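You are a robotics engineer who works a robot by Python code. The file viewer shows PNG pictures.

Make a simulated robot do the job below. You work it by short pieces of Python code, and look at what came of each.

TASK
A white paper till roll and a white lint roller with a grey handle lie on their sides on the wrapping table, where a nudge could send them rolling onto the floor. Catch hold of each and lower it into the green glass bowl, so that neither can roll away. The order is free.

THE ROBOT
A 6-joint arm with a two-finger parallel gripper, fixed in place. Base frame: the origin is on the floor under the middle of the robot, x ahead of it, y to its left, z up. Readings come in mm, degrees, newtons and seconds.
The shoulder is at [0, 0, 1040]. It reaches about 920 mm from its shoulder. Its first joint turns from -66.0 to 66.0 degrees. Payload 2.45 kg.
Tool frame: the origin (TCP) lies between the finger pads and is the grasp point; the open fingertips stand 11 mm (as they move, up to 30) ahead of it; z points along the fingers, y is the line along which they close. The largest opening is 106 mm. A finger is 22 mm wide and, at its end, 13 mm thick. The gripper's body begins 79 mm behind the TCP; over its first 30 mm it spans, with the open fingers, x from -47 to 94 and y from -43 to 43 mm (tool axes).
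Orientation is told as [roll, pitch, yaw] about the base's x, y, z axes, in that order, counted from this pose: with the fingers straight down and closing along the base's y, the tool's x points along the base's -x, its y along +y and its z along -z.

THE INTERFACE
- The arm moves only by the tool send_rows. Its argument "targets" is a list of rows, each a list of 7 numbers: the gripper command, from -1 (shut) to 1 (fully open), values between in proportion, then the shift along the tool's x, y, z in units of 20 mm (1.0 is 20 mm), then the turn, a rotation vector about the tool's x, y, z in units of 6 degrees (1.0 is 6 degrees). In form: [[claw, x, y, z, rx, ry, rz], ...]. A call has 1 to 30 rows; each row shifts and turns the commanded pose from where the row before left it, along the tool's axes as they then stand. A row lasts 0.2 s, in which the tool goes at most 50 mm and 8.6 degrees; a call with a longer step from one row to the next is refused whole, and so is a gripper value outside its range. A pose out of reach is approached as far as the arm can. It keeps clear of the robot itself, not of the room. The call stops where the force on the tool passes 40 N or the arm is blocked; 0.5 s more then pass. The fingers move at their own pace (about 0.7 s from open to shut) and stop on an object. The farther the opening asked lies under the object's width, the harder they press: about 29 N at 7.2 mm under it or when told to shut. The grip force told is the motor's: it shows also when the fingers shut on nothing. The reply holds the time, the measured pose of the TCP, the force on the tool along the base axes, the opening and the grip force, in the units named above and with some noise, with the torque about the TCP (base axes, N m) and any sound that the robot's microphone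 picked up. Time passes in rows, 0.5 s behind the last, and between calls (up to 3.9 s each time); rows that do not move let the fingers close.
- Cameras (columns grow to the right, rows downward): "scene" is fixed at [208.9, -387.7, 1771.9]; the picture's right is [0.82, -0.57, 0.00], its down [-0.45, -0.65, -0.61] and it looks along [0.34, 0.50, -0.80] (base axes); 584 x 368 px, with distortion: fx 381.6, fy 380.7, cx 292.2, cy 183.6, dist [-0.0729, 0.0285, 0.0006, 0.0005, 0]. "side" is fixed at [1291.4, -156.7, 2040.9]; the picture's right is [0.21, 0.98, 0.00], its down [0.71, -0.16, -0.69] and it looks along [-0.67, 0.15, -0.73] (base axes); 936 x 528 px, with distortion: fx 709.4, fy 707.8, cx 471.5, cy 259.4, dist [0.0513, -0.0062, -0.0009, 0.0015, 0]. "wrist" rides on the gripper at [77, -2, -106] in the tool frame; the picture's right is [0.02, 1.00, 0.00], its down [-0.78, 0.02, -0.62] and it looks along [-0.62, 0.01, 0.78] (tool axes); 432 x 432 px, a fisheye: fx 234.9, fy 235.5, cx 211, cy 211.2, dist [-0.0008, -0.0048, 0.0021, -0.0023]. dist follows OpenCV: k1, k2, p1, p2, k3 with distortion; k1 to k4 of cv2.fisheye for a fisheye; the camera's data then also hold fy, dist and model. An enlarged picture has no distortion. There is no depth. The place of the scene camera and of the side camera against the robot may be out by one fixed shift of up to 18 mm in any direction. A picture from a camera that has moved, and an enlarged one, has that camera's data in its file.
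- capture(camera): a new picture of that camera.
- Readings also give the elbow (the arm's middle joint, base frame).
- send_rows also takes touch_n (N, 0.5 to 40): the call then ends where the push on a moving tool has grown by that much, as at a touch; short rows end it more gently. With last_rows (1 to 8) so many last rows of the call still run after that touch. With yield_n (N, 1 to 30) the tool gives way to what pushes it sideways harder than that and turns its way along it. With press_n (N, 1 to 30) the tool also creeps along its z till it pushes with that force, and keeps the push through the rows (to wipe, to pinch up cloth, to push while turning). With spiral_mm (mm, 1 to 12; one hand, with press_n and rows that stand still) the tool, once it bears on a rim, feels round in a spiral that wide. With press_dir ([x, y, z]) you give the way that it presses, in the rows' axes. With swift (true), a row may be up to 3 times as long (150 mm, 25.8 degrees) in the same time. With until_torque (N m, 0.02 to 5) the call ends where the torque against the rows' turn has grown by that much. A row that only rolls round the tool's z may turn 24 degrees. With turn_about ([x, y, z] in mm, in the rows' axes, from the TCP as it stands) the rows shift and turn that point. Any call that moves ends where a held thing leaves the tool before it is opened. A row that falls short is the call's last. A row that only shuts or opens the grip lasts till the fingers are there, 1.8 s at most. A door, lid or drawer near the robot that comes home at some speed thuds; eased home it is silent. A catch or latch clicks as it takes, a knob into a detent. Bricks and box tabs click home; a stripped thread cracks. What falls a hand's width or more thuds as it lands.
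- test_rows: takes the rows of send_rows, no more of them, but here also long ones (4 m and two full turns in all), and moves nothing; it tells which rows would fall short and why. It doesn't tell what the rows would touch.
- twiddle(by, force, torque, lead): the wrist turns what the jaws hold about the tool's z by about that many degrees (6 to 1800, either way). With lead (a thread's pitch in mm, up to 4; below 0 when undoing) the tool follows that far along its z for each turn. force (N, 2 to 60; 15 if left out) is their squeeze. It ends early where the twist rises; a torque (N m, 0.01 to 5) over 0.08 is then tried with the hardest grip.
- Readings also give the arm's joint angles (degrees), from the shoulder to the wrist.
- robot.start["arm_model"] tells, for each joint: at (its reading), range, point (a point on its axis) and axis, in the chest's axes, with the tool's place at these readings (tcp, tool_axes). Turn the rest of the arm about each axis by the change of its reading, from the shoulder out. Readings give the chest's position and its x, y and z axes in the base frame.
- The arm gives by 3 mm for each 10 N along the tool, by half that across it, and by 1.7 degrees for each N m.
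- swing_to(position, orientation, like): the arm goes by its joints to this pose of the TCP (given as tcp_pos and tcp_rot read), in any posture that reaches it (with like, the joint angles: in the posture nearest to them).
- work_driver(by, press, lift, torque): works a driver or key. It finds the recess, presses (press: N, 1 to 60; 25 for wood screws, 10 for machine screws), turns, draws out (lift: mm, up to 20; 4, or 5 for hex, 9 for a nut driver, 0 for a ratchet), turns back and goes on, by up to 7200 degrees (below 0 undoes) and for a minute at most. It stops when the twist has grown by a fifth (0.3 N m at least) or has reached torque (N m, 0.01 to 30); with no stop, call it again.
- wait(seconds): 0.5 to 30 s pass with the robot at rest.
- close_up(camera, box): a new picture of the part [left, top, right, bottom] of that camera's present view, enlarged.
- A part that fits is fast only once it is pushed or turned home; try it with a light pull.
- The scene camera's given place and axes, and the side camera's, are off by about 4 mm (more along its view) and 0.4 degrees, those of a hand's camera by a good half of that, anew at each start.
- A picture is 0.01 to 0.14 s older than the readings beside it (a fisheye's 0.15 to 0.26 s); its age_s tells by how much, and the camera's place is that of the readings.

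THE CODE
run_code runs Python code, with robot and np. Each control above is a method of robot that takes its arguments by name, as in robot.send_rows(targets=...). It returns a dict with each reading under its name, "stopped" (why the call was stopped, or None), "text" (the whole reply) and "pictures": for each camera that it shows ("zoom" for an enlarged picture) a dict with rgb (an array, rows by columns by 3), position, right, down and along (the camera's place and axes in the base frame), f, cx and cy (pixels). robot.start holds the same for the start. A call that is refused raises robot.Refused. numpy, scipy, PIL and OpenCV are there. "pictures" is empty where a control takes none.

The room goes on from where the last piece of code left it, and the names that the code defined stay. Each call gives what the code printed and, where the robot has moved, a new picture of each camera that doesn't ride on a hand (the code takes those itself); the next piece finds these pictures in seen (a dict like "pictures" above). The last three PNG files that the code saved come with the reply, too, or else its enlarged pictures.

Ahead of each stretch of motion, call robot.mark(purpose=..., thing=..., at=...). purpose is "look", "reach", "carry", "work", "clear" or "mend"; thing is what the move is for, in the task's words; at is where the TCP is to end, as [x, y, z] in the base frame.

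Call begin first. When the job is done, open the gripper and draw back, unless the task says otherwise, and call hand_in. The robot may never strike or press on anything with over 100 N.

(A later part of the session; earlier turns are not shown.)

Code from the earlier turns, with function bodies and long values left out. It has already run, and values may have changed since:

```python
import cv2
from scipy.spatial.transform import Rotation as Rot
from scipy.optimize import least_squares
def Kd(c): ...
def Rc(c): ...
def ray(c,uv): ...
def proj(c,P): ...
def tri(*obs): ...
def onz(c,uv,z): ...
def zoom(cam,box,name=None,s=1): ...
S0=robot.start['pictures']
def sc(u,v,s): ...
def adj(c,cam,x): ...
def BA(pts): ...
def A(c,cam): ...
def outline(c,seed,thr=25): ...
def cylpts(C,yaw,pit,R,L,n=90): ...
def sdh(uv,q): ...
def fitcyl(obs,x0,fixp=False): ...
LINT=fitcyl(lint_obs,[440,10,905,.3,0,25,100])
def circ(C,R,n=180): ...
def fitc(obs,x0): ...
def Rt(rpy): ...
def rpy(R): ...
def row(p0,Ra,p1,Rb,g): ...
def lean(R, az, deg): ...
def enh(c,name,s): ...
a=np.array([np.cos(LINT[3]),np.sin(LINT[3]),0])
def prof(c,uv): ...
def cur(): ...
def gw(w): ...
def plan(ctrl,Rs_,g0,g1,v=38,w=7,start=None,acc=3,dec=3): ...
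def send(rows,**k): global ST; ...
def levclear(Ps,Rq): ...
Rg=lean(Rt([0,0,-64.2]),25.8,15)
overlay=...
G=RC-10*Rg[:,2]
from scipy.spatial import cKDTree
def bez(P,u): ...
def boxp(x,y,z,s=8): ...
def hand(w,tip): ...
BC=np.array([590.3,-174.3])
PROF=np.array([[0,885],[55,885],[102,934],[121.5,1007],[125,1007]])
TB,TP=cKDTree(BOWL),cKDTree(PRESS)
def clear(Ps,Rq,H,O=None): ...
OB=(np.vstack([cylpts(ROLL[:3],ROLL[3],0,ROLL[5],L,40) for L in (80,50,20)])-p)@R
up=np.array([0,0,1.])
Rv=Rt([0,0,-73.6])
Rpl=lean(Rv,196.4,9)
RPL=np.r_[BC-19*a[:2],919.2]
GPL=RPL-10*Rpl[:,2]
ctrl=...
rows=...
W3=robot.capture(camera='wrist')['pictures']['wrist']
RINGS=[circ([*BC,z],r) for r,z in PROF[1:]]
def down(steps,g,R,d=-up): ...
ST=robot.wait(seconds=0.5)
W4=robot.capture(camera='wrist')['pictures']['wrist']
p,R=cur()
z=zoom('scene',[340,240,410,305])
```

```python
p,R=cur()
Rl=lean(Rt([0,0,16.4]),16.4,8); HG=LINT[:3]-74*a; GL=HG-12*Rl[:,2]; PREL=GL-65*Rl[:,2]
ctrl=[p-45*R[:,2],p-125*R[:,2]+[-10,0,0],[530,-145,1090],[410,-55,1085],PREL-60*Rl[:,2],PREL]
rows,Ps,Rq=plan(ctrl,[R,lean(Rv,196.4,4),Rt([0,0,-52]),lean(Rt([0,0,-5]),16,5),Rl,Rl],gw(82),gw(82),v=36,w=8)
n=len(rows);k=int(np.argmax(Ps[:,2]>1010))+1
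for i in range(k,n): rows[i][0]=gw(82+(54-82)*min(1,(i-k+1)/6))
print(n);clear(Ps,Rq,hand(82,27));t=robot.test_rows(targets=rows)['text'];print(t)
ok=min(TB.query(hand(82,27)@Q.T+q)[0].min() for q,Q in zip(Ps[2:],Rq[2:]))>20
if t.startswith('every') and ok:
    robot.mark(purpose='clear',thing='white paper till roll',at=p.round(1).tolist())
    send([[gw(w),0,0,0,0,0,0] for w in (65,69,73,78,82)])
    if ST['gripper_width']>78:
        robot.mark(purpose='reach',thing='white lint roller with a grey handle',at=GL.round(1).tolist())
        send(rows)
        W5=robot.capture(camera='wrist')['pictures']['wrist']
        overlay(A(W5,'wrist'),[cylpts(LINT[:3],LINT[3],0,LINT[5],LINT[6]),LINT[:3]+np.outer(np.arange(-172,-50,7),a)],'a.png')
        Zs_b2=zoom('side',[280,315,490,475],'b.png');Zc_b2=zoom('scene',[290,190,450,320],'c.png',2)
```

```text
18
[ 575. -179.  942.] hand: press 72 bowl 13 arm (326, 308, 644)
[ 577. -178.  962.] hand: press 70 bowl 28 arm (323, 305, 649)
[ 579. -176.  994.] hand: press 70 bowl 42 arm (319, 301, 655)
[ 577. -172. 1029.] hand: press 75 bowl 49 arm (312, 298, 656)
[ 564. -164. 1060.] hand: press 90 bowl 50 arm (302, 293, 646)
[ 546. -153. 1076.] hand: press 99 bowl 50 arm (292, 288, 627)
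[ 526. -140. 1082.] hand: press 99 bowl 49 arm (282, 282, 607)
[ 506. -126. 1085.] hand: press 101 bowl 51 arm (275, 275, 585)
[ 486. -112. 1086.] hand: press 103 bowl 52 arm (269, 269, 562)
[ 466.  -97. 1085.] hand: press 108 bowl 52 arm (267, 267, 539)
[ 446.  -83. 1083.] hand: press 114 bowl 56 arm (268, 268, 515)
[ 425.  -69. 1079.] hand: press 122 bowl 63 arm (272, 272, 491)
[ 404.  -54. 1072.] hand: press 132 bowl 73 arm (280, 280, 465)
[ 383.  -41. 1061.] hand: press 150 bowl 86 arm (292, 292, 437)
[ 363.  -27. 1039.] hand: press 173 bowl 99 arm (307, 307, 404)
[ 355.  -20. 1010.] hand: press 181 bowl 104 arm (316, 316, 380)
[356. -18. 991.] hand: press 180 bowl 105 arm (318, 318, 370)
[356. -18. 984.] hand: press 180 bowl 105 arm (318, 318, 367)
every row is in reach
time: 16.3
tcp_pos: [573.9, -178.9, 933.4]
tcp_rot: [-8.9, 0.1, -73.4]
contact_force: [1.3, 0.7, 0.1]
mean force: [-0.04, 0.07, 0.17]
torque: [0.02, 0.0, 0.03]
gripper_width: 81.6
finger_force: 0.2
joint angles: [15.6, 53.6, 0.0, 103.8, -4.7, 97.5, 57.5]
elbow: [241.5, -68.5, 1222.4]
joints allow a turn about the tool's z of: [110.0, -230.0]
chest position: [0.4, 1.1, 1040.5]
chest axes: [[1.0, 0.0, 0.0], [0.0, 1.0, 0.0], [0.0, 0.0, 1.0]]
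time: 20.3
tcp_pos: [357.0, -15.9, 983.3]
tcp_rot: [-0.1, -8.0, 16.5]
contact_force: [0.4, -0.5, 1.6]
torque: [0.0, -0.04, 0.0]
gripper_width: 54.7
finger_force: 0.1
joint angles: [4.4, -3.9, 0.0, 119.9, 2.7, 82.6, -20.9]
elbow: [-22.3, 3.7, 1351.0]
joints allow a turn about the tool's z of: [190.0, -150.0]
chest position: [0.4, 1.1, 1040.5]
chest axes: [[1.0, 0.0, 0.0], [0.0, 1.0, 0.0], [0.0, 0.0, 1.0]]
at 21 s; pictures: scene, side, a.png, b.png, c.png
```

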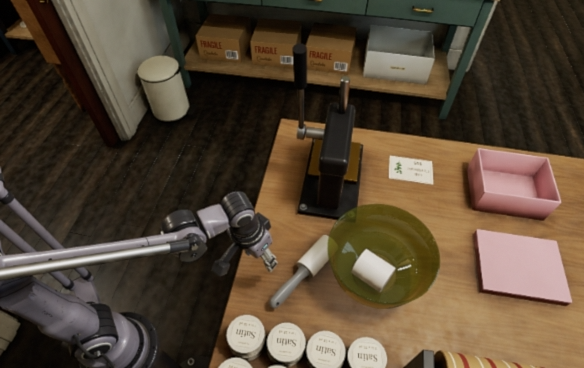

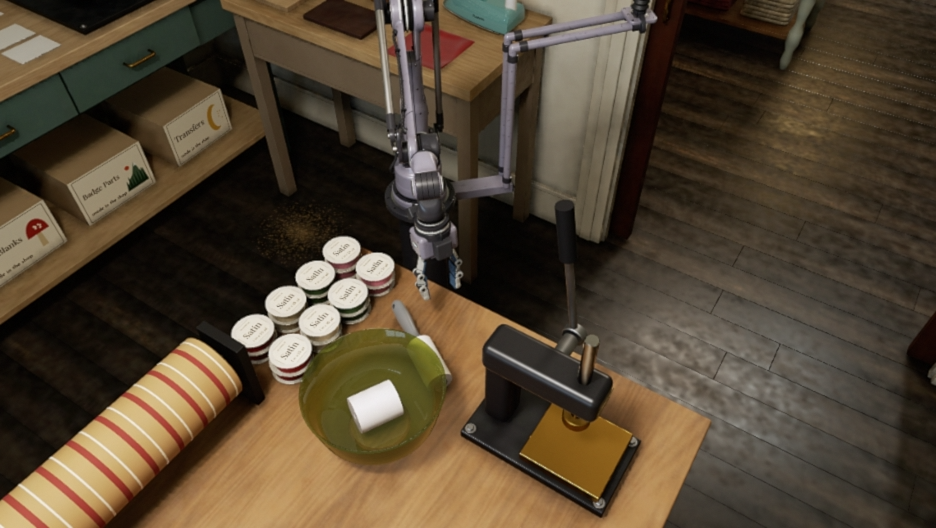

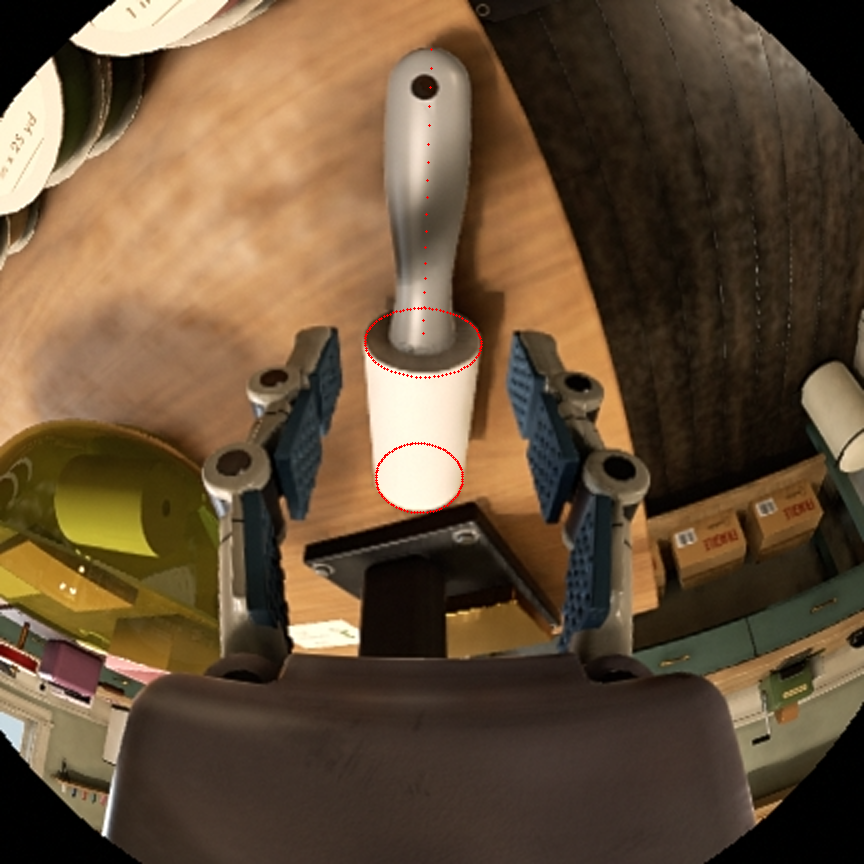

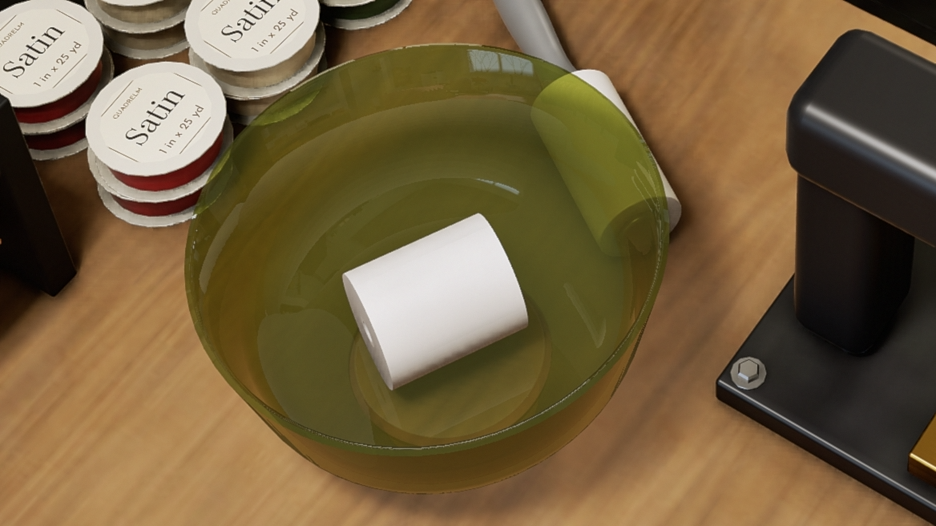

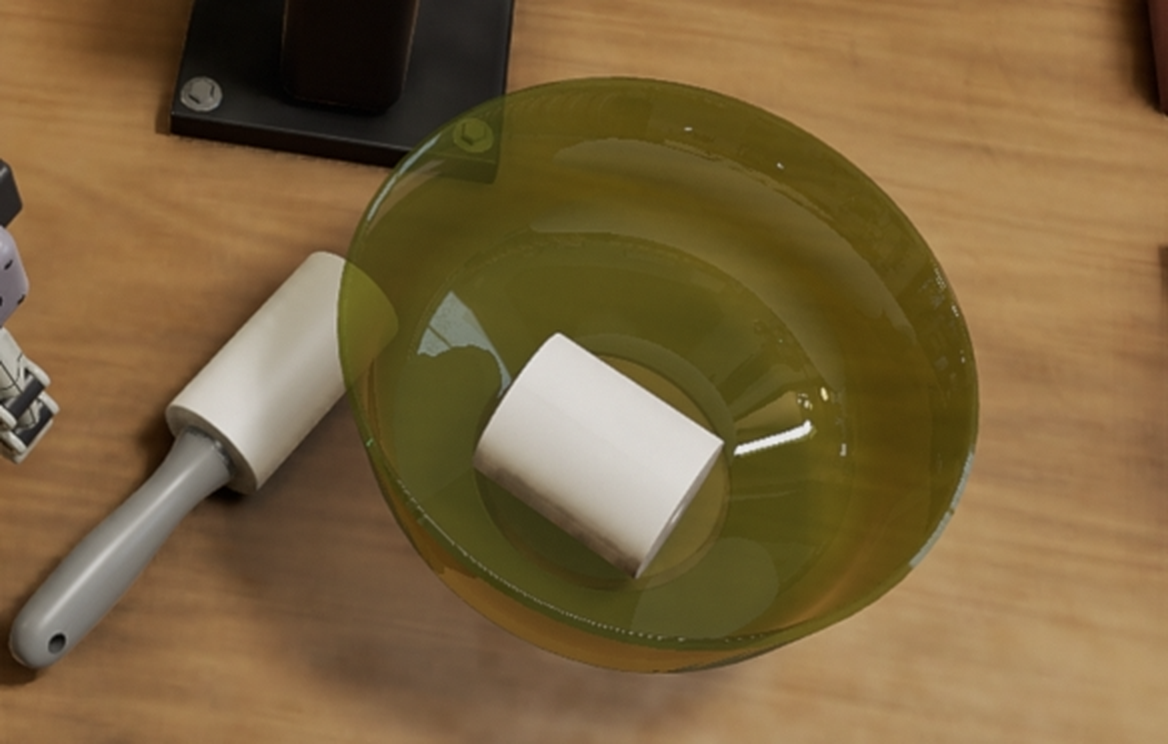

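```python
r=robot.capture(camera='wrist');W6=r['pictures']['wrist'];print(r['text'],r.get('time'))
overlay(A(W6,'wrist'),[cylpts(LINT[:3],LINT[3],0,LINT[5],LINT[6])],'a.png')
Zs_l2=zoom('side',[350,290,510,400],'b.png')
Zc_l2=zoom('scene',[250,225,360,315],'c.png',1.5)
z=zoom('scene',[290,190,450,320]);print('changed px',(np.abs(cv2.blur(z['rgb'],(3,3)).astype(int)-cv2.blur(Zc_b2['rgb'],(3,3))).max(2)>30).sum())
```

```text
taken None
changed px 0
at 21 s; pictures: a.png, b.png, c.png
```

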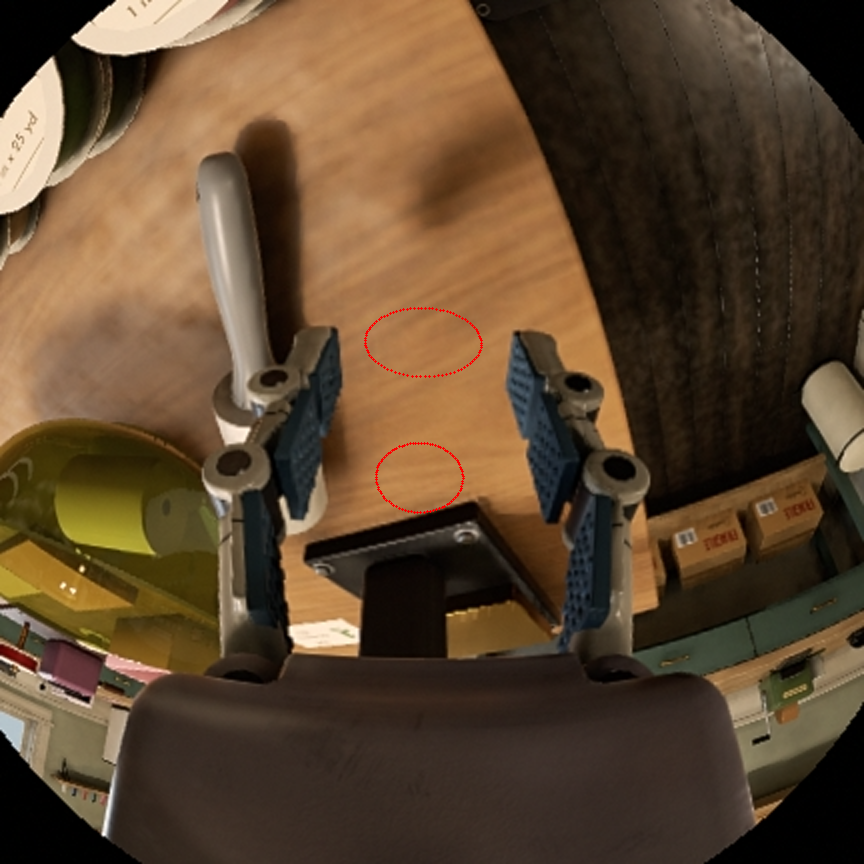

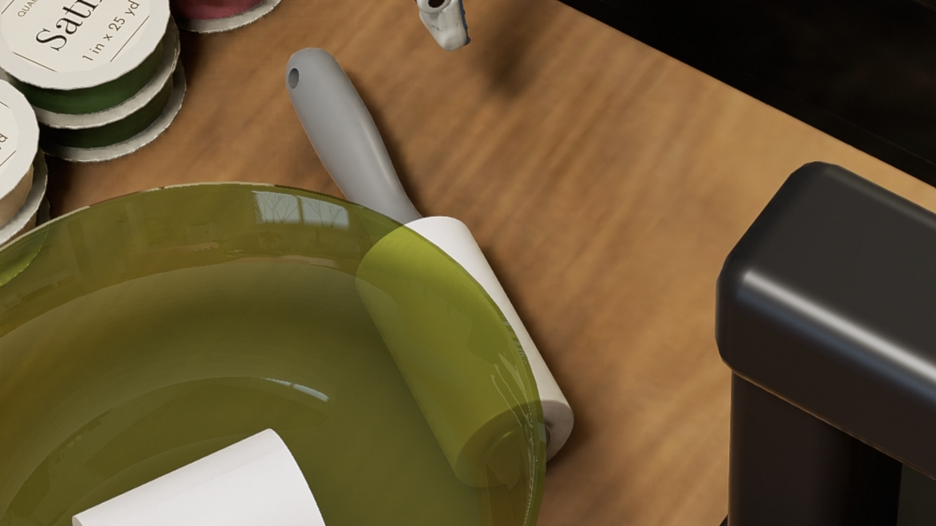

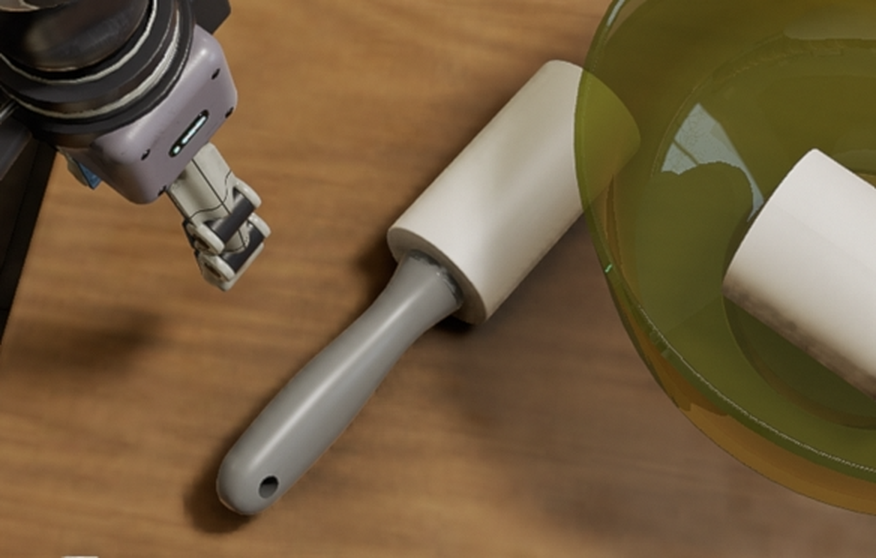

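```python
lint_obs2=[('side',Zs_l2,[(356,275),(365,250),(420,218),(442,216),(463,223),(515,310),(569,403),(574,422),(560,451),(358,290),(405,378),(457,475)]),
('scene',Zc_l2,[sc(*p,1.5) for p in [(391,228),(468,146),(545,64),(558,60),(582,67),(625,104),(640,140),(562,237),(487,320),(387,240)]])]
L2=fitcyl(lint_obs2,[480,-60,908,.3,0,26,100],True)
a2=np.array([np.cos(L2[3]),np.sin(L2[3]),0])
print('tip',tri((A(Zs_l2,'side'),(305,54)),(A(Zc_l2,'scene'),sc(233,505,1.5)),(A(W6,'wrist'),sc(222,162,2))), L2[:3]-170*a2)
T2=fitcyl([('side',Zs_b2,[(343,275),(410,243),(478,213),(497,235),(517,277),(528,322),(460,357),(393,389),(372,360),(351,315)]),
('scene',Zc_b2,[sc(*p,2) for p in [(558,333),(640,386),(723,441),(712,477),(675,537),(637,577),(555,522),(474,466),(484,430),(520,370)]])],[571,-180,923,1.86,0,34,80],True)
for nm,us,uc in [('s1',(375,266),(245,331)),('s2',(348,293),(286,341)),('s3',(320,319),(326,350))]:
    print(nm,tri((A(S0['side'],'side'),us),(A(S0['scene'],'scene'),uc)))
overlay(A(W6,'wrist'),[cylpts(L2[:3],L2[3],0,L2[5],L2[6]),L2[:3]+np.outer(np.arange(-172,-50,7),a2)],'a.png')
# in-plane rest poses of the lint roller in the bowl
HP=np.array([(54,0),(54,14),(50,14),(50,26),(25,26),(0,26),(-25,26),(-40,26),(-50,26),(-52,14.6),(-71,11.3),(-90,12),(-115,15),(-138,15),(-161,12.5),(-168,8),(-171,4),(-172,0)])
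PR=np.array([[0,889],[57,889],[102.5,933],[121.5,1007],[125,1007.1]])
xt=(T2[:2]-BC)@a2[:2];print('till x',xt)
for th in (6,8,10,12,14,16,18):
    c,s=np.cos(np.radians(th)),np.sin(np.radians(th));best=[]
    for x in np.arange(25,60,.5):
        px=x+HP[:,0]*c-HP[:,1]*s;pz=-HP[:,0]*s-HP[:,1]*c
        need=np.interp(abs(px),PR[:,0],PR[:,1])-pz
        m=abs(px-xt)<34.2;nt=(T2[2]+np.sqrt(34.2**2-(px[m]-xt)**2)-pz[m]).max()
        best.append((max(need.max(),nt),x,need[:9].max(),need[9:].max(),nt))
    b=min(best);print(th,np.round(b,1),'tip',round(b[1]-172*c,1),round(b[0]+172*s,1))
```

```text
C [495.3 -65.2 907.7] yaw 14.5 pit 0.0 R 25.8 L 100.6 rms 0.47
tip (array([ 330.3, -106.7,  908.7]), [1.9, 2.6, 1.1]) [ 330.70632794 -107.75196543  907.6976217 ]
C [ 577.  -177.9  922.1] yaw 106.9 pit 0.0 R 33.7 L 82.7 rms 0.52
s1 (array([ 250.8, -134.3,  942.5]), [1.9, 1.9])
s2 (array([ 311.2, -198.4,  938.8]), [0.4, 0.4])
s3 (array([ 368.7, -259.8,  940.2]), [0.9, 0.9])
till x -13.748951788023144
6 [972.8  55.  971.  969.7 972.8] tip -116.1 990.8
8 [971.4  55.  970.1 961.4 971.4] tip -115.3 995.3
10 [969.8  55.  968.8 952.4 969.8] tip -114.4 999.7
12 [968.2  55.  967.3 942.6 968.2] tip -113.2 1003.9
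14 [966.5  55.  965.5 932.1 966.5] tip -111.9 1008.1
16 [965.   54.5 964.9 922.7 965. ] tip -110.8 1012.4
18 [963.7  53.  963.5 916.5 963.7] tip -110.6 1016.9
at 21 s; pictures: a.png
```

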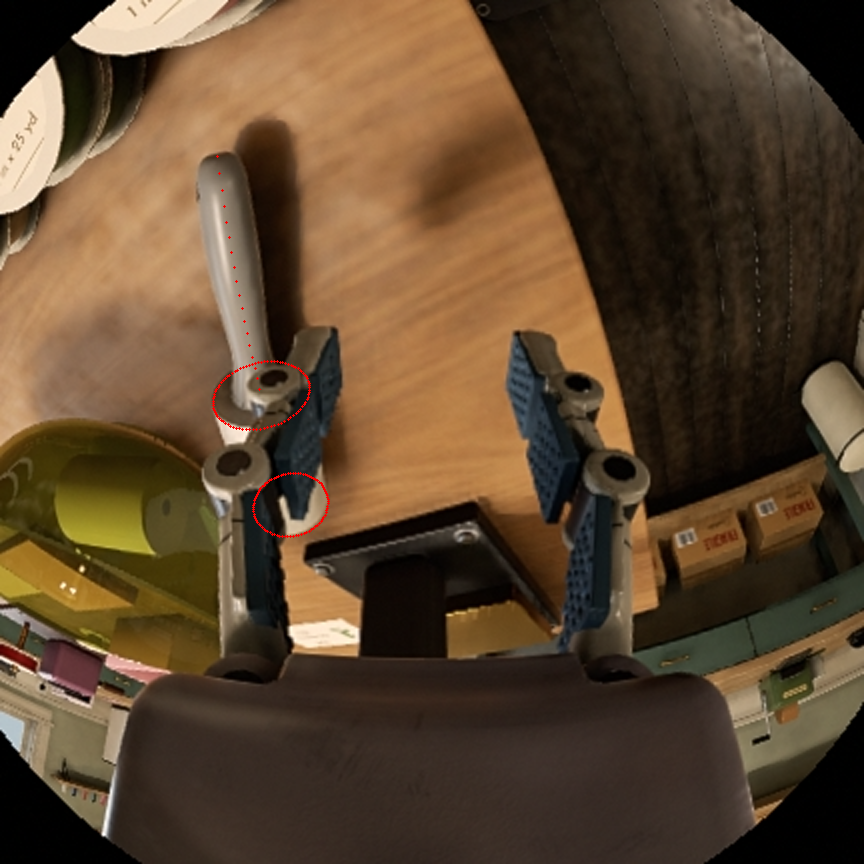

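```python
Rl=lean(Rt([0,0,14.5]),14.5,14); HG=L2[:3]-77*a2; GL=HG-12*Rl[:,2]
p,R=cur()
OUTB=np.vstack([circ([*BC,z],r,240) for P_,Q_ in [((57,881),(106.4,930.4)),((106.4,930.4),(125.2,1007.3))] for r,z in np.linspace(P_,Q_,30)])
PROF=np.array([[0,889],[57,889],[102.5,933],[121.5,1007],[125,1007]])
BOWL=np.vstack([circ([*BC,z],r,240) for i in range(4) for r,z in np.linspace(PROF[i],PROF[i+1],25)])
TB=cKDTree(np.vstack([BOWL,OUTB]))
rows,Ps,Rq=plan([GL-68*Rl[:,2],GL-45*Rl[:,2],GL],[Rl,Rl,Rl],gw(54),gw(54),v=22,acc=2,dec=3)
clear(Ps,Rq,hand(54,28))
LP=np.vstack([cylpts(L2[:3]+t*a2,L2[3],0,max(r,.1),0,24)[:24] for t,r in zip(np.arange(-172,55,2.),np.interp(np.arange(-172,55,2.),HP[::-1,0],HP[::-1,1]))])
TL=cKDTree(LP);dl=[round(TL.query(hand(54,28)@Q.T+q)[0].min()) for q,Q in zip(Ps,Rq)];print(dl)
t=robot.test_rows(targets=rows)['text'];print(t)
if t.startswith('every') and min(dl)>=8 and min(TB.query(hand(54,28)@Q.T+q)[0].min() for q,Q in zip(Ps,Rq))>10:
    robot.mark(purpose='reach',thing='white lint roller with a grey handle',at=GL.round(1).tolist())
    send(rows)
    W7=robot.capture(camera='wrist')['pictures']['wrist']
    overlay(A(W7,'wrist'),[cylpts(L2[:3],L2[3],0,L2[5],L2[6]),L2[:3]+np.outer(np.arange(-172,-50,7),a2)],'a.png')
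    z=zoom('scene',[250,225,360,315],'b.png',1.5)
```

```text
[361. -22. 983.] hand: press 177 bowl 109 arm (319, 319, 369)
[369. -36. 983.] hand: press 174 bowl 95 arm (324, 324, 374)
[380. -52. 981.] hand: press 170 bowl 80 arm (330, 332, 381)
[391. -68. 977.] hand: press 166 bowl 65 arm (335, 339, 387)
[402. -80. 967.] hand: press 163 bowl 54 arm (340, 345, 391)
[410. -86. 950.] hand: press 159 bowl 40 arm (343, 348, 392)
[415. -86. 933.] hand: press 154 bowl 25 arm (343, 348, 391)
[417. -85. 923.] hand: press 152 bowl 19 arm (343, 348, 391)
[418. -85. 919.] hand: press 151 bowl 18 arm (343, 348, 390)
[44, 35, 29, 26, 21, 16, 15, 14, 13]
every row is in reach
time: 23.3
tcp_pos: [418.9, -87.6, 918.6]
tcp_rot: [0.0, -13.8, 14.6]
contact_force: [0.6, -0.4, 0.0]
torque: [0.0, -0.01, 0.0]
gripper_width: 54.7
finger_force: 0.0
joint angles: [15.4, 14.1, 0.0, 135.1, 6.9, 78.1, -30.7]
elbow: [73.2, -20.1, 1342.6]
joints allow a turn about the tool's z of: [200.0, -140.0]
chest position: [0.4, 1.1, 1040.5]
chest axes: [[1.0, 0.0, 0.0], [0.0, 1.0, 0.0], [0.0, 0.0, 1.0]]
at 23 s; pictures: scene, side, a.png, b.png
```

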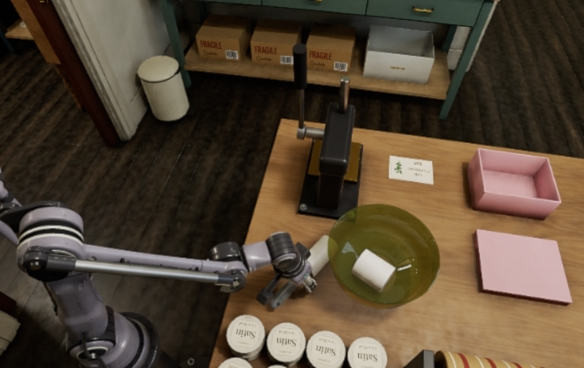

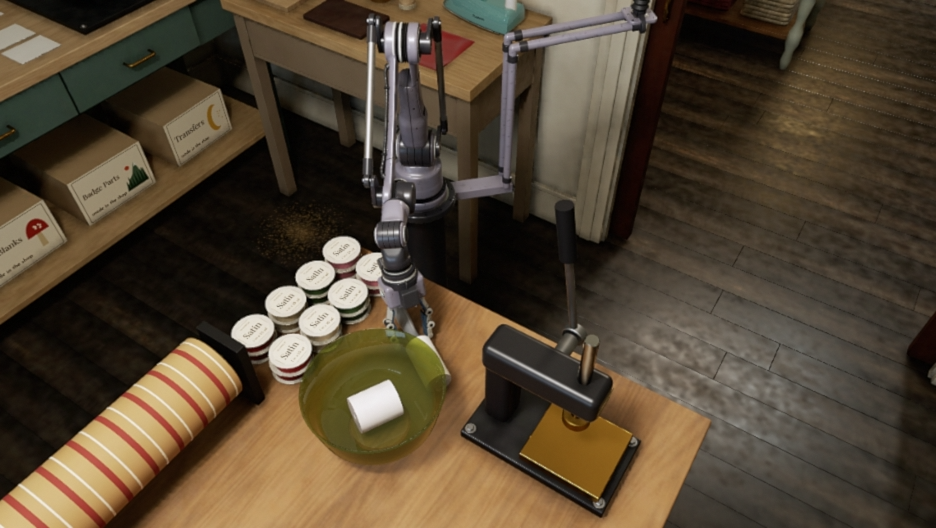

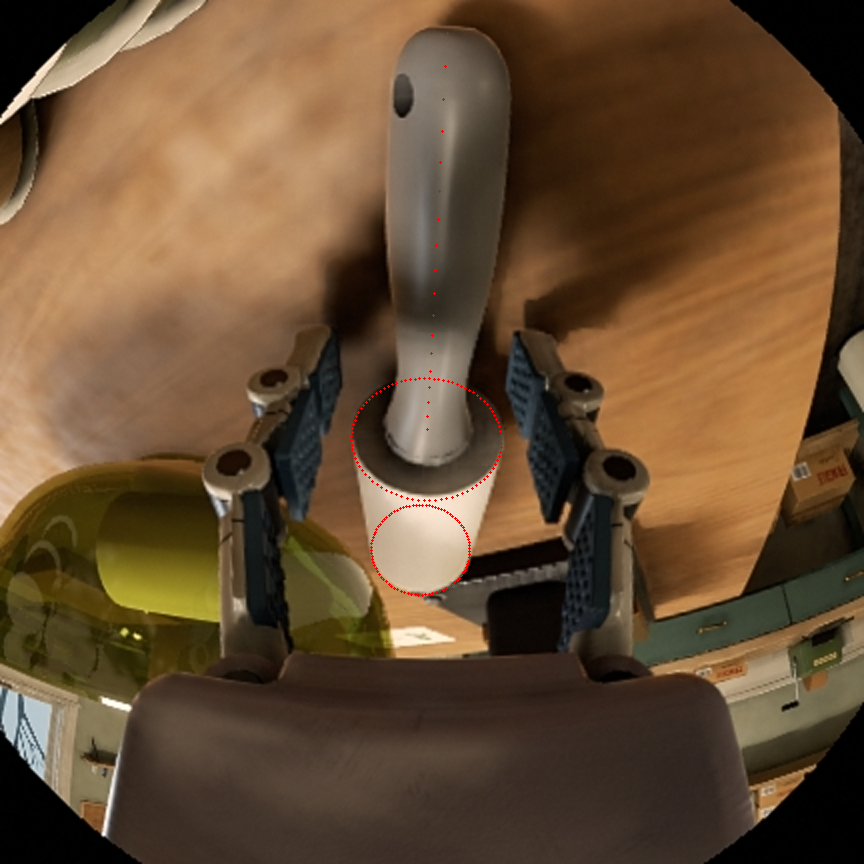

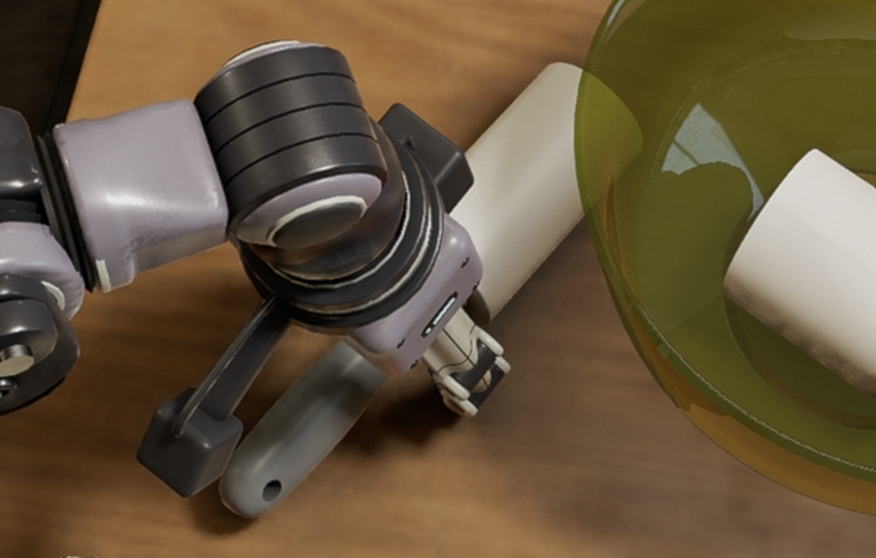

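```python
send([[gw(42),0,.08,0,0,0,0]]+[[gw(w),0,0,0,0,0,0] for w in (31,24,16,8,8)])
W8=robot.capture(camera='wrist')['pictures']['wrist']
overlay(A(W8,'wrist'),[cylpts(L2[:3],L2[3],0,L2[5],L2[6]),L2[:3]+np.outer(np.arange(-172,-50,7),a2)],'a.png')
p,R=cur()
OL=(LP-p)@R; CL=(L2[:3]-p)@R; AL=a2@R
b2=np.array([-a2[1],a2[0],0]);th=11
Rpit=Rot.from_rotvec(b2*np.radians(th)).as_matrix();Rpl=Rpit@R
CPL=np.r_[BC+54*a2[:2],968];GPL=CPL-Rpl@CL;print(GPL,rpy(Rpl),Rpl@AL)
ctrl=[p+30*b2-8*a2+15*up,p+52*b2-15*a2+70*up,p+45*b2-10*a2+150*up,[470,-115,1085],GPL+[-6,0,100],GPL-3*a2+50*up,GPL-1*a2+18*up]
rows,Ps,Rq=plan(ctrl,[R,R,R,R,Rot.from_rotvec(b2*np.radians(th*.6)).as_matrix()@R,Rpl,Rpl],gw(8),gw(8),v=28,dec=4)
print(len(rows));clear(Ps,Rq,hand(24,30),OL);print(robot.test_rows(targets=rows)['text'])
```

```text
time: 24.9
tcp_pos: [417.0, -85.9, 917.9]
tcp_rot: [-0.1, -13.8, 14.7]
contact_force: [0.6, 0.1, 0.3]
mean force: [-0.38, -0.17, 0.05]
torque: [-0.03, 0.0, 0.0]
gripper_width: 22.7
finger_force: 28.8
joint angles: [15.3, 14.0, 0.0, 135.2, 6.9, 78.1, -30.6]
elbow: [73.2, -20.1, 1342.6]
joints allow a turn about the tool's z of: [200.0, -140.0]
chest position: [0.4, 1.1, 1040.5]
chest axes: [[1.0, 0.0, 0.0], [0.0, 1.0, 0.0], [0.0, 0.0, 1.0]]
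[ 567.6052788  -180.59939421  993.46732331] [-0.05850196 -2.8000764  14.69398177] [ 0.95043389  0.24549409 -0.190809  ]
19
[414. -81. 921.] hand: press 153 bowl 22 arm (342, 346, 387) thing: press 62 bowl 10
[408. -70. 930.] hand: press 154 bowl 34 arm (336, 341, 381) thing: press 60 bowl 18
[400. -57. 948.] hand: press 152 bowl 54 arm (328, 335, 377) thing: press 61 bowl 28
[395. -48. 973.] hand: press 156 bowl 77 arm (320, 329, 380) thing: press 62 bowl 32
[393. -44. 999.] hand: press 159 bowl 79 arm (313, 323, 389) thing: press 62 bowl 31
[ 395.  -44. 1026.] hand: press 158 bowl 79 arm (307, 318, 403) thing: press 61 bowl 28
[ 403.  -51. 1050.] hand: press 152 bowl 71 arm (302, 312, 423) thing: press 59 bowl 29
[ 418.  -66. 1067.] hand: press 144 bowl 58 arm (300, 308, 447) thing: press 58 bowl 29
[ 437.  -83. 1076.] hand: press 138 bowl 48 arm (302, 307, 471) thing: press 57 bowl 32
[ 456. -100. 1081.] hand: press 135 bowl 44 arm (305, 307, 495) thing: press 55 bowl 37
[ 477. -117. 1084.] hand: press 132 bowl 45 arm (308, 308, 520) thing: press 58 bowl 42
[ 498. -134. 1087.] hand: press 129 bowl 48 arm (310, 310, 547) thing: press 72 bowl 52
[ 519. -150. 1087.] hand: press 124 bowl 55 arm (314, 314, 574) thing: press 90 bowl 54
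[ 541. -165. 1083.] hand: press 122 bowl 68 arm (320, 318, 601) thing: press 111 bowl 46
[ 558. -177. 1067.] hand: press 122 bowl 76 arm (326, 320, 620) thing: press 126 bowl 30
[ 564. -181. 1044.] hand: press 122 bowl 76 arm (330, 321, 623) thing: press 131 bowl 18
[ 566. -181. 1026.] hand: press 122 bowl 73 arm (331, 322, 621) thing: press 120 bowl 12
[ 566. -181. 1015.] hand: press 122 bowl 71 arm (332, 323, 618) thing: press 114 bowl 9
[ 567. -181. 1011.] hand: press 122 bowl 70 arm (333, 323, 617) thing: press 112 bowl 7
every row is in reach
at 25 s; pictures: scene, side, a.png
```

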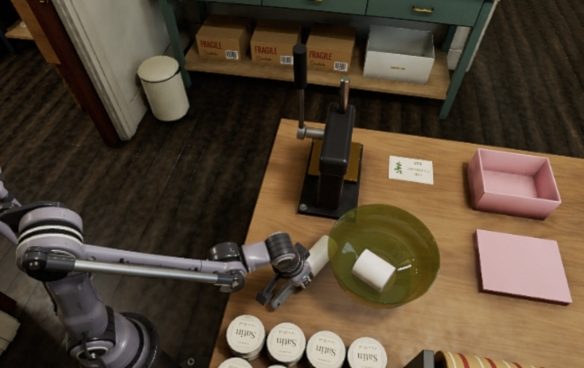

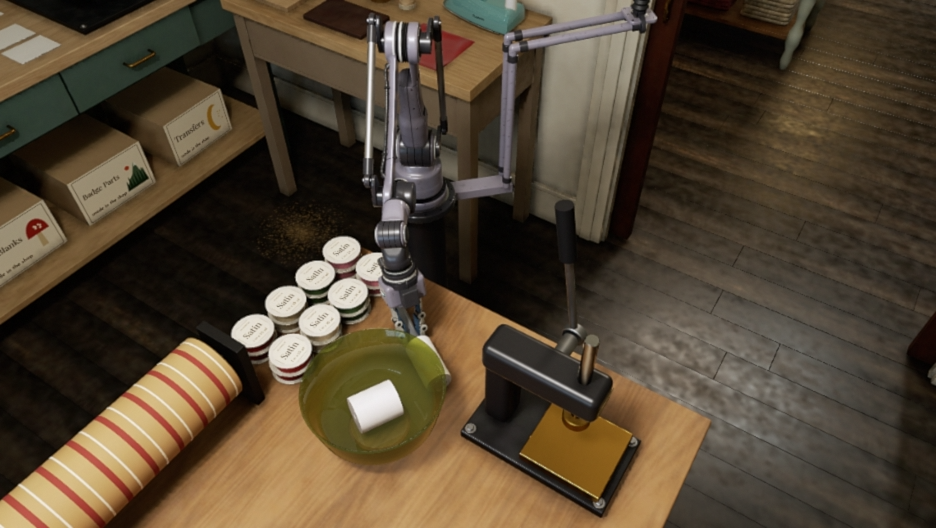

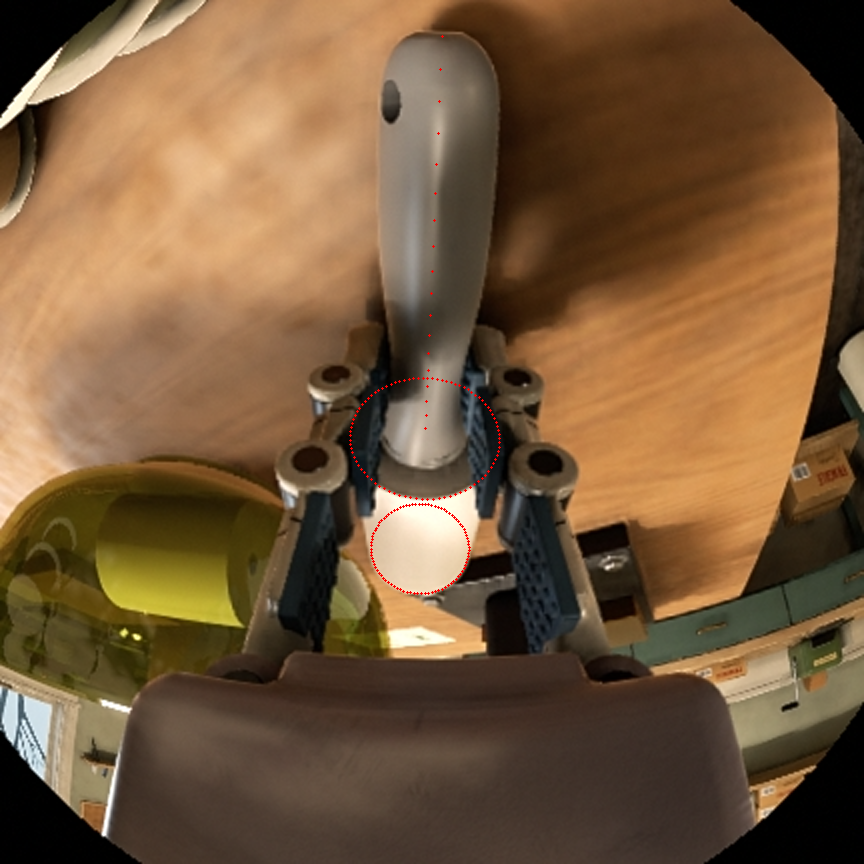

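```python
ctrl=[p+30*b2-8*a2+15*up,p+52*b2-15*a2+70*up,p+48*b2-12*a2+155*up,[468,-110,1092],GPL+[-8,3,102],GPL-2*a2+68*up,GPL-1*a2+40*up]
rows,Ps,Rq=plan(ctrl,[R,R,R,R,Rot.from_rotvec(b2*np.radians(th*.6)).as_matrix()@R,Rpl,Rpl],gw(8),gw(8),v=28,dec=4)
robot.mark(purpose='carry',thing='white lint roller with a grey handle',at=GPL.round(1).tolist())
send(rows)
p,R=cur()
def lmodel(p,R):
    c=p+R@CL;ax=R@AL
    return [cylpts(c,np.arctan2(ax[1],ax[0]),np.arcsin(ax[2]),26,100),c+np.outer(np.arange(-172,-50,7),ax)]
RINGS=[circ([*BC,z],r) for r,z in PROF[1:]]
W9=robot.capture(camera='wrist')['pictures']['wrist']
overlay(A(W9,'wrist'),RINGS+lmodel(p,R),'a.png')
Zs9=zoom('side',[280,315,490,475]);overlay(A(Zs9,'side'),RINGS[2:]+lmodel(p,R),'b.png',1.5)
Zc9=zoom('scene',[290,190,450,320]);overlay(A(Zc9,'scene'),RINGS[2:]+lmodel(p,R),'c.png',2)
```

```text
time: 29.0
tcp_pos: [568.0, -181.3, 1034.6]
tcp_rot: [0.0, -2.8, 14.4]
contact_force: [-0.3, 0.3, -0.9]
torque: [-0.03, 0.07, 0.02]
gripper_width: 21.5
finger_force: 26.0
joint angles: [18.3, 39.6, 0.0, 94.0, 1.5, 87.7, -32.6]
elbow: [190.4, -62.6, 1277.9]
joints allow a turn about the tool's z of: [200.0, -140.0]
chest position: [0.4, 1.1, 1040.5]
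chest axes: [[1.0, 0.0, 0.0], [0.0, 1.0, 0.0], [0.0, 0.0, 1.0]]
at 29 s; pictures: scene, side, a.png, b.png, c.png
```

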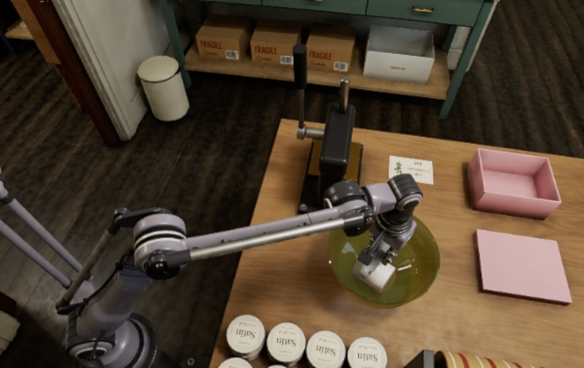

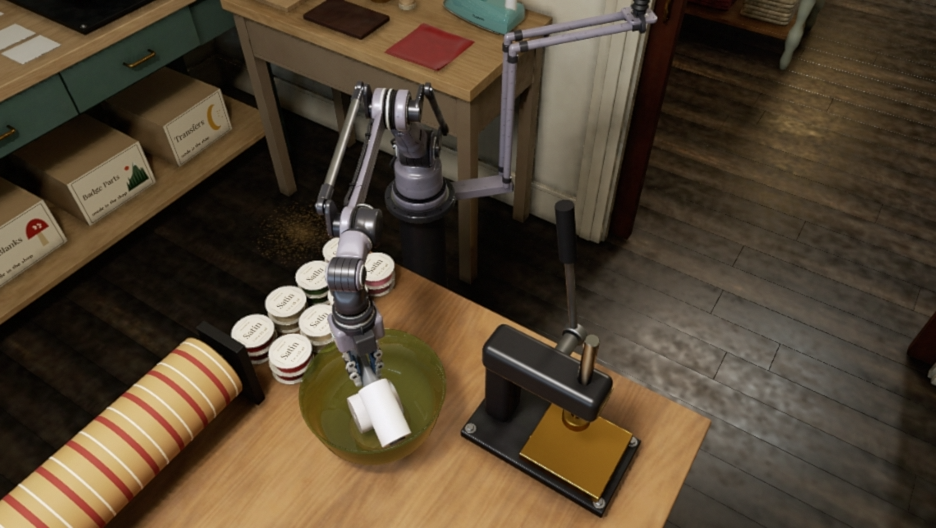

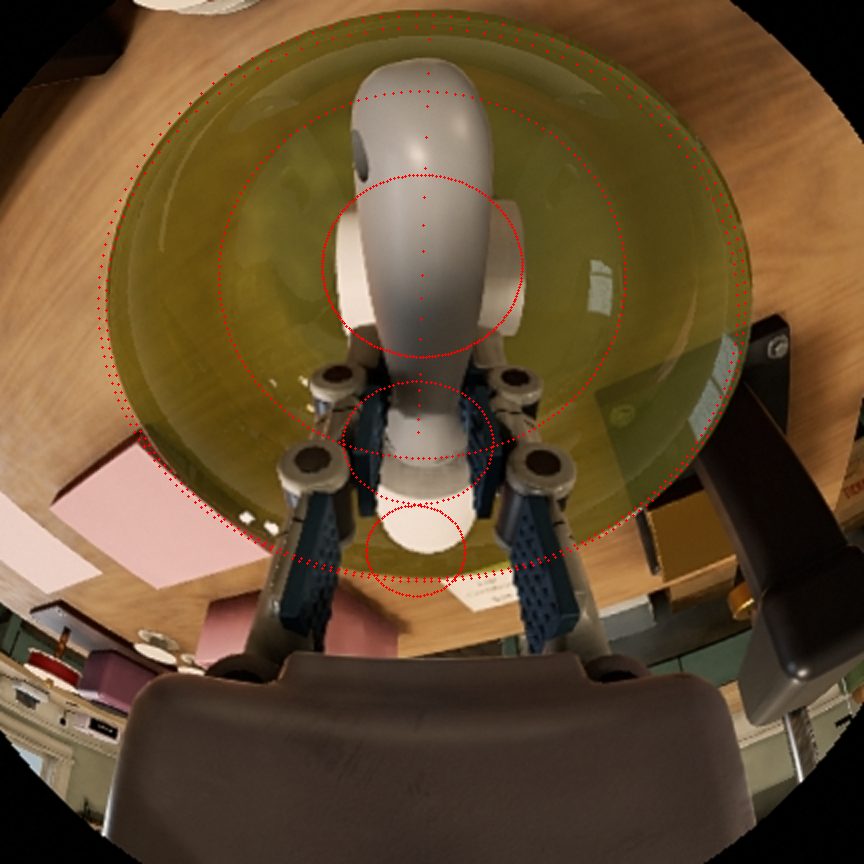

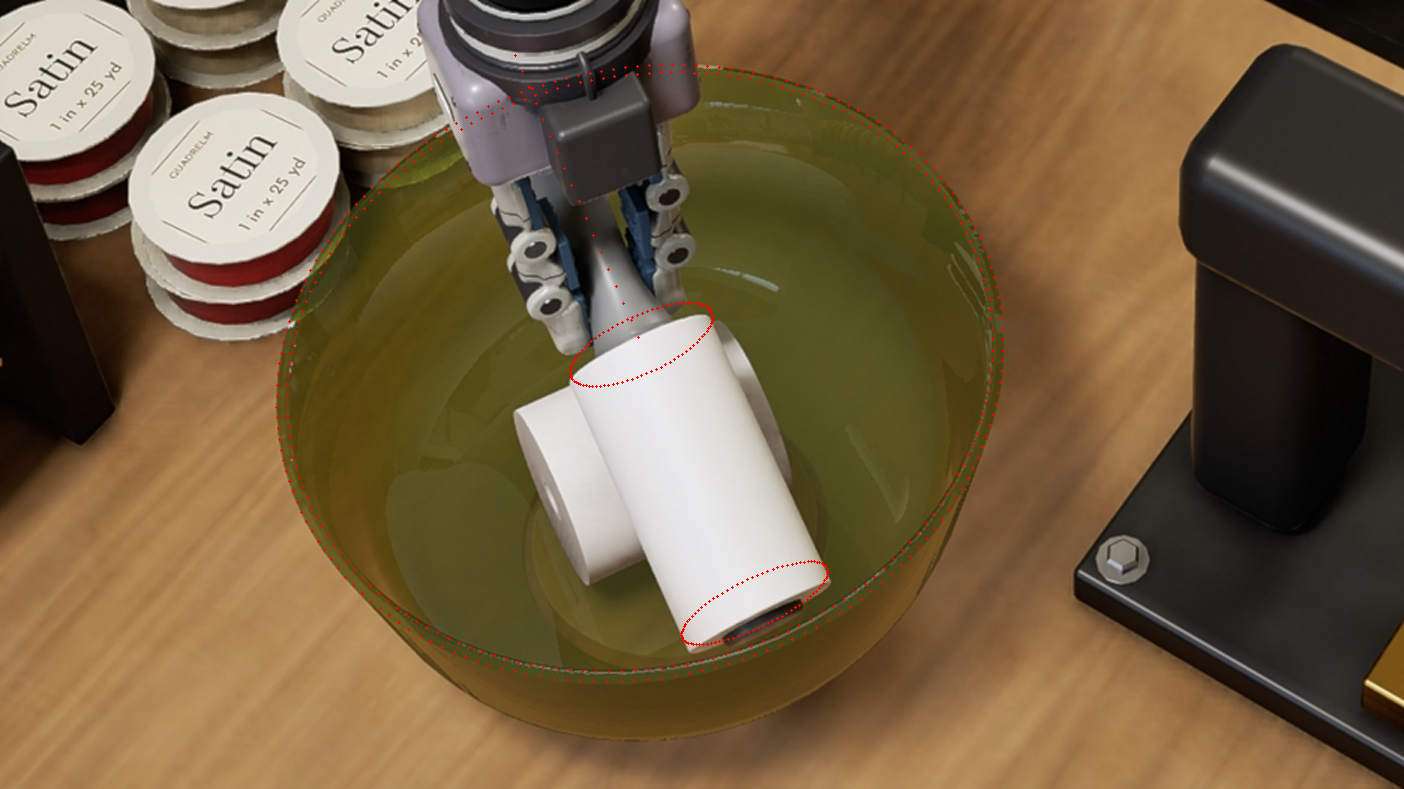

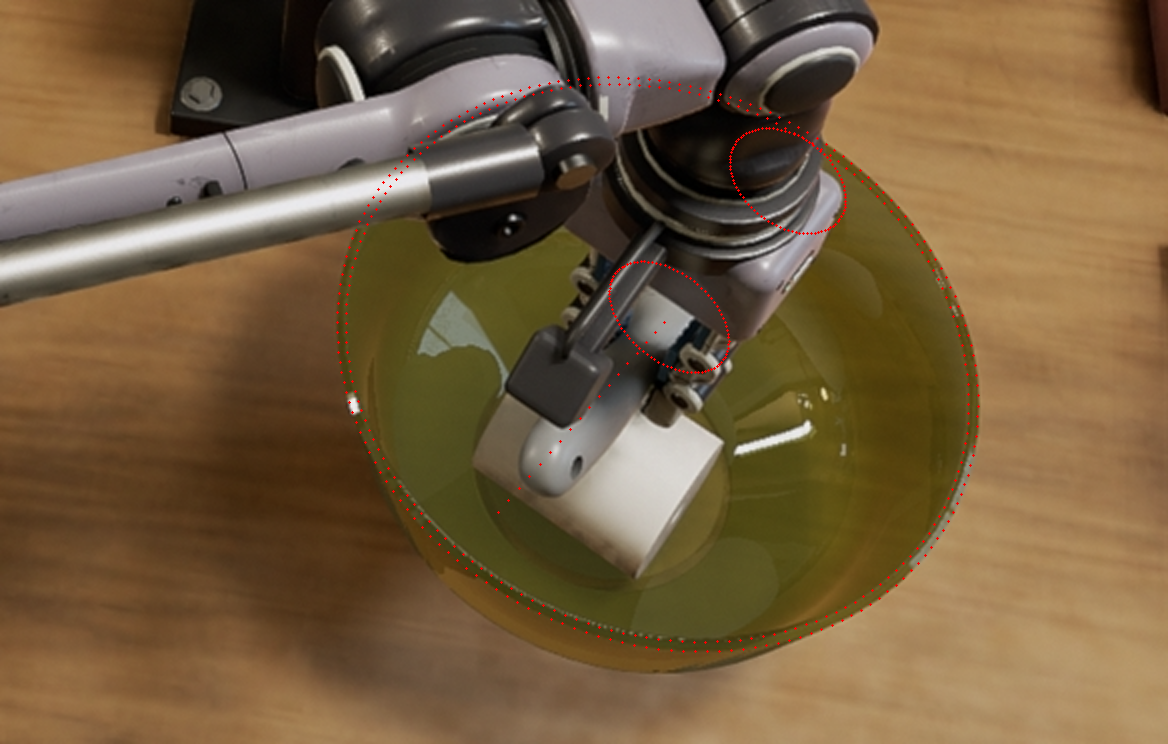

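```python
W10=robot.capture(camera='wrist')['pictures']['wrist']
Zs10=zoom('side',[280,315,490,475]);Zc10=zoom('scene',[290,190,450,320])
def chg(u,v): return (np.abs(cv2.blur(u['rgb'],(3,3)).astype(int)-cv2.blur(v['rgb'],(3,3))).max(2)>30).sum()
print(chg(W10,W9),chg(Zs10,Zs9),chg(Zc10,Zc9))
def lcloud(x,t0,t1):
    ax=np.array([np.cos(x[3])*np.cos(x[4]),np.sin(x[3])*np.cos(x[4]),np.sin(x[4])])
    return np.vstack([cylpts(x[:3]+t*ax,x[3],x[4],max(r,.1),0,48)[:48] for t,r in HP if t0<=t<=t1])
obs=[('side',Zs9,(-50,50),[sc(*q,1.5) for q in [(570,383),(630,519),(690,650),(830,581),(770,449),(711,319),(690,315),(640,335),(590,361)]]),
('wrist',W9,(-50,50),[sc(*q,2) for q in [(428,553),(398,540),(384,515),(458,541),(472,515)]]),
('scene',Zc9,(-172,-130),[sc(*q,2) for q in [(520,465),(527,485),(550,496),(572,486),(590,467),(528,436)]]),
('wrist',W9,(-172,-110),[sc(*q,2) for q in [(425,58),(385,67),(460,68),(353,120),(492,140),(357,210),(492,210)]])]
def fitl(obs,x0):
    def res(x):
        r=[]
        for cam,c,(t0,t1),q in obs:
            c2=A(c,cam);P=lcloud(x,t0,t1);r+=list(sdh(proj(c2,P),q)*np.linalg.norm(P.mean(0)-c2['position'])/c['f'])
        return np.array(r)
    s=least_squares(res,x0,x_scale=[1,1,1,.02,.02]);print(s.x[:3].round(1),np.degrees(s.x[3:]).round(1),s.fun.round(1));return s.x
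L3=fitl(obs,np.r_[p+R@CL-[0,0,18],.25,-.42])
ax=np.array([np.cos(L3[3])*np.cos(L3[4]),np.sin(L3[3])*np.cos(L3[4]),np.sin(L3[4])])
CL2=(L3[:3]-p)@R;AL2=ax@R;print(CL,AL,CL2,AL2,CL2-77*AL2)
overlay(A(W10,'wrist'),RINGS+[lcloud(L3,-172,54)],'a.png')
overlay(A(Zs10,'side'),[lcloud(L3,-172,54)],'b.png',1.5)
overlay(A(Zc10,'scene'),[lcloud(L3,-172,54)],'c.png',2)
```

```text
0 0 0
[ 638.  -160.7  995.2] [ 16.3 -23.9] [ 1.5  1.3  0.4 -0.9 -1.1 -1.2  0.1 -0.2  0.2  1.4 -1.1 -3.   1.8  0.9
 -3.6 -1.4  0.8  0.8 -0.4 -4.4  1.8  0.5  3.  -2.5  0.8 -4.6  0.4]
[-76.21329528   0.1674915   29.22516387] [-0.9711273  -0.00337497  0.238538  ] [-70.95646307   2.53171225  42.95049796] [-0.89297155  0.03108     0.4490388 ] [-2.19765355  0.13855253  8.37451062]
at 29 s; pictures: a.png, b.png, c.png
```

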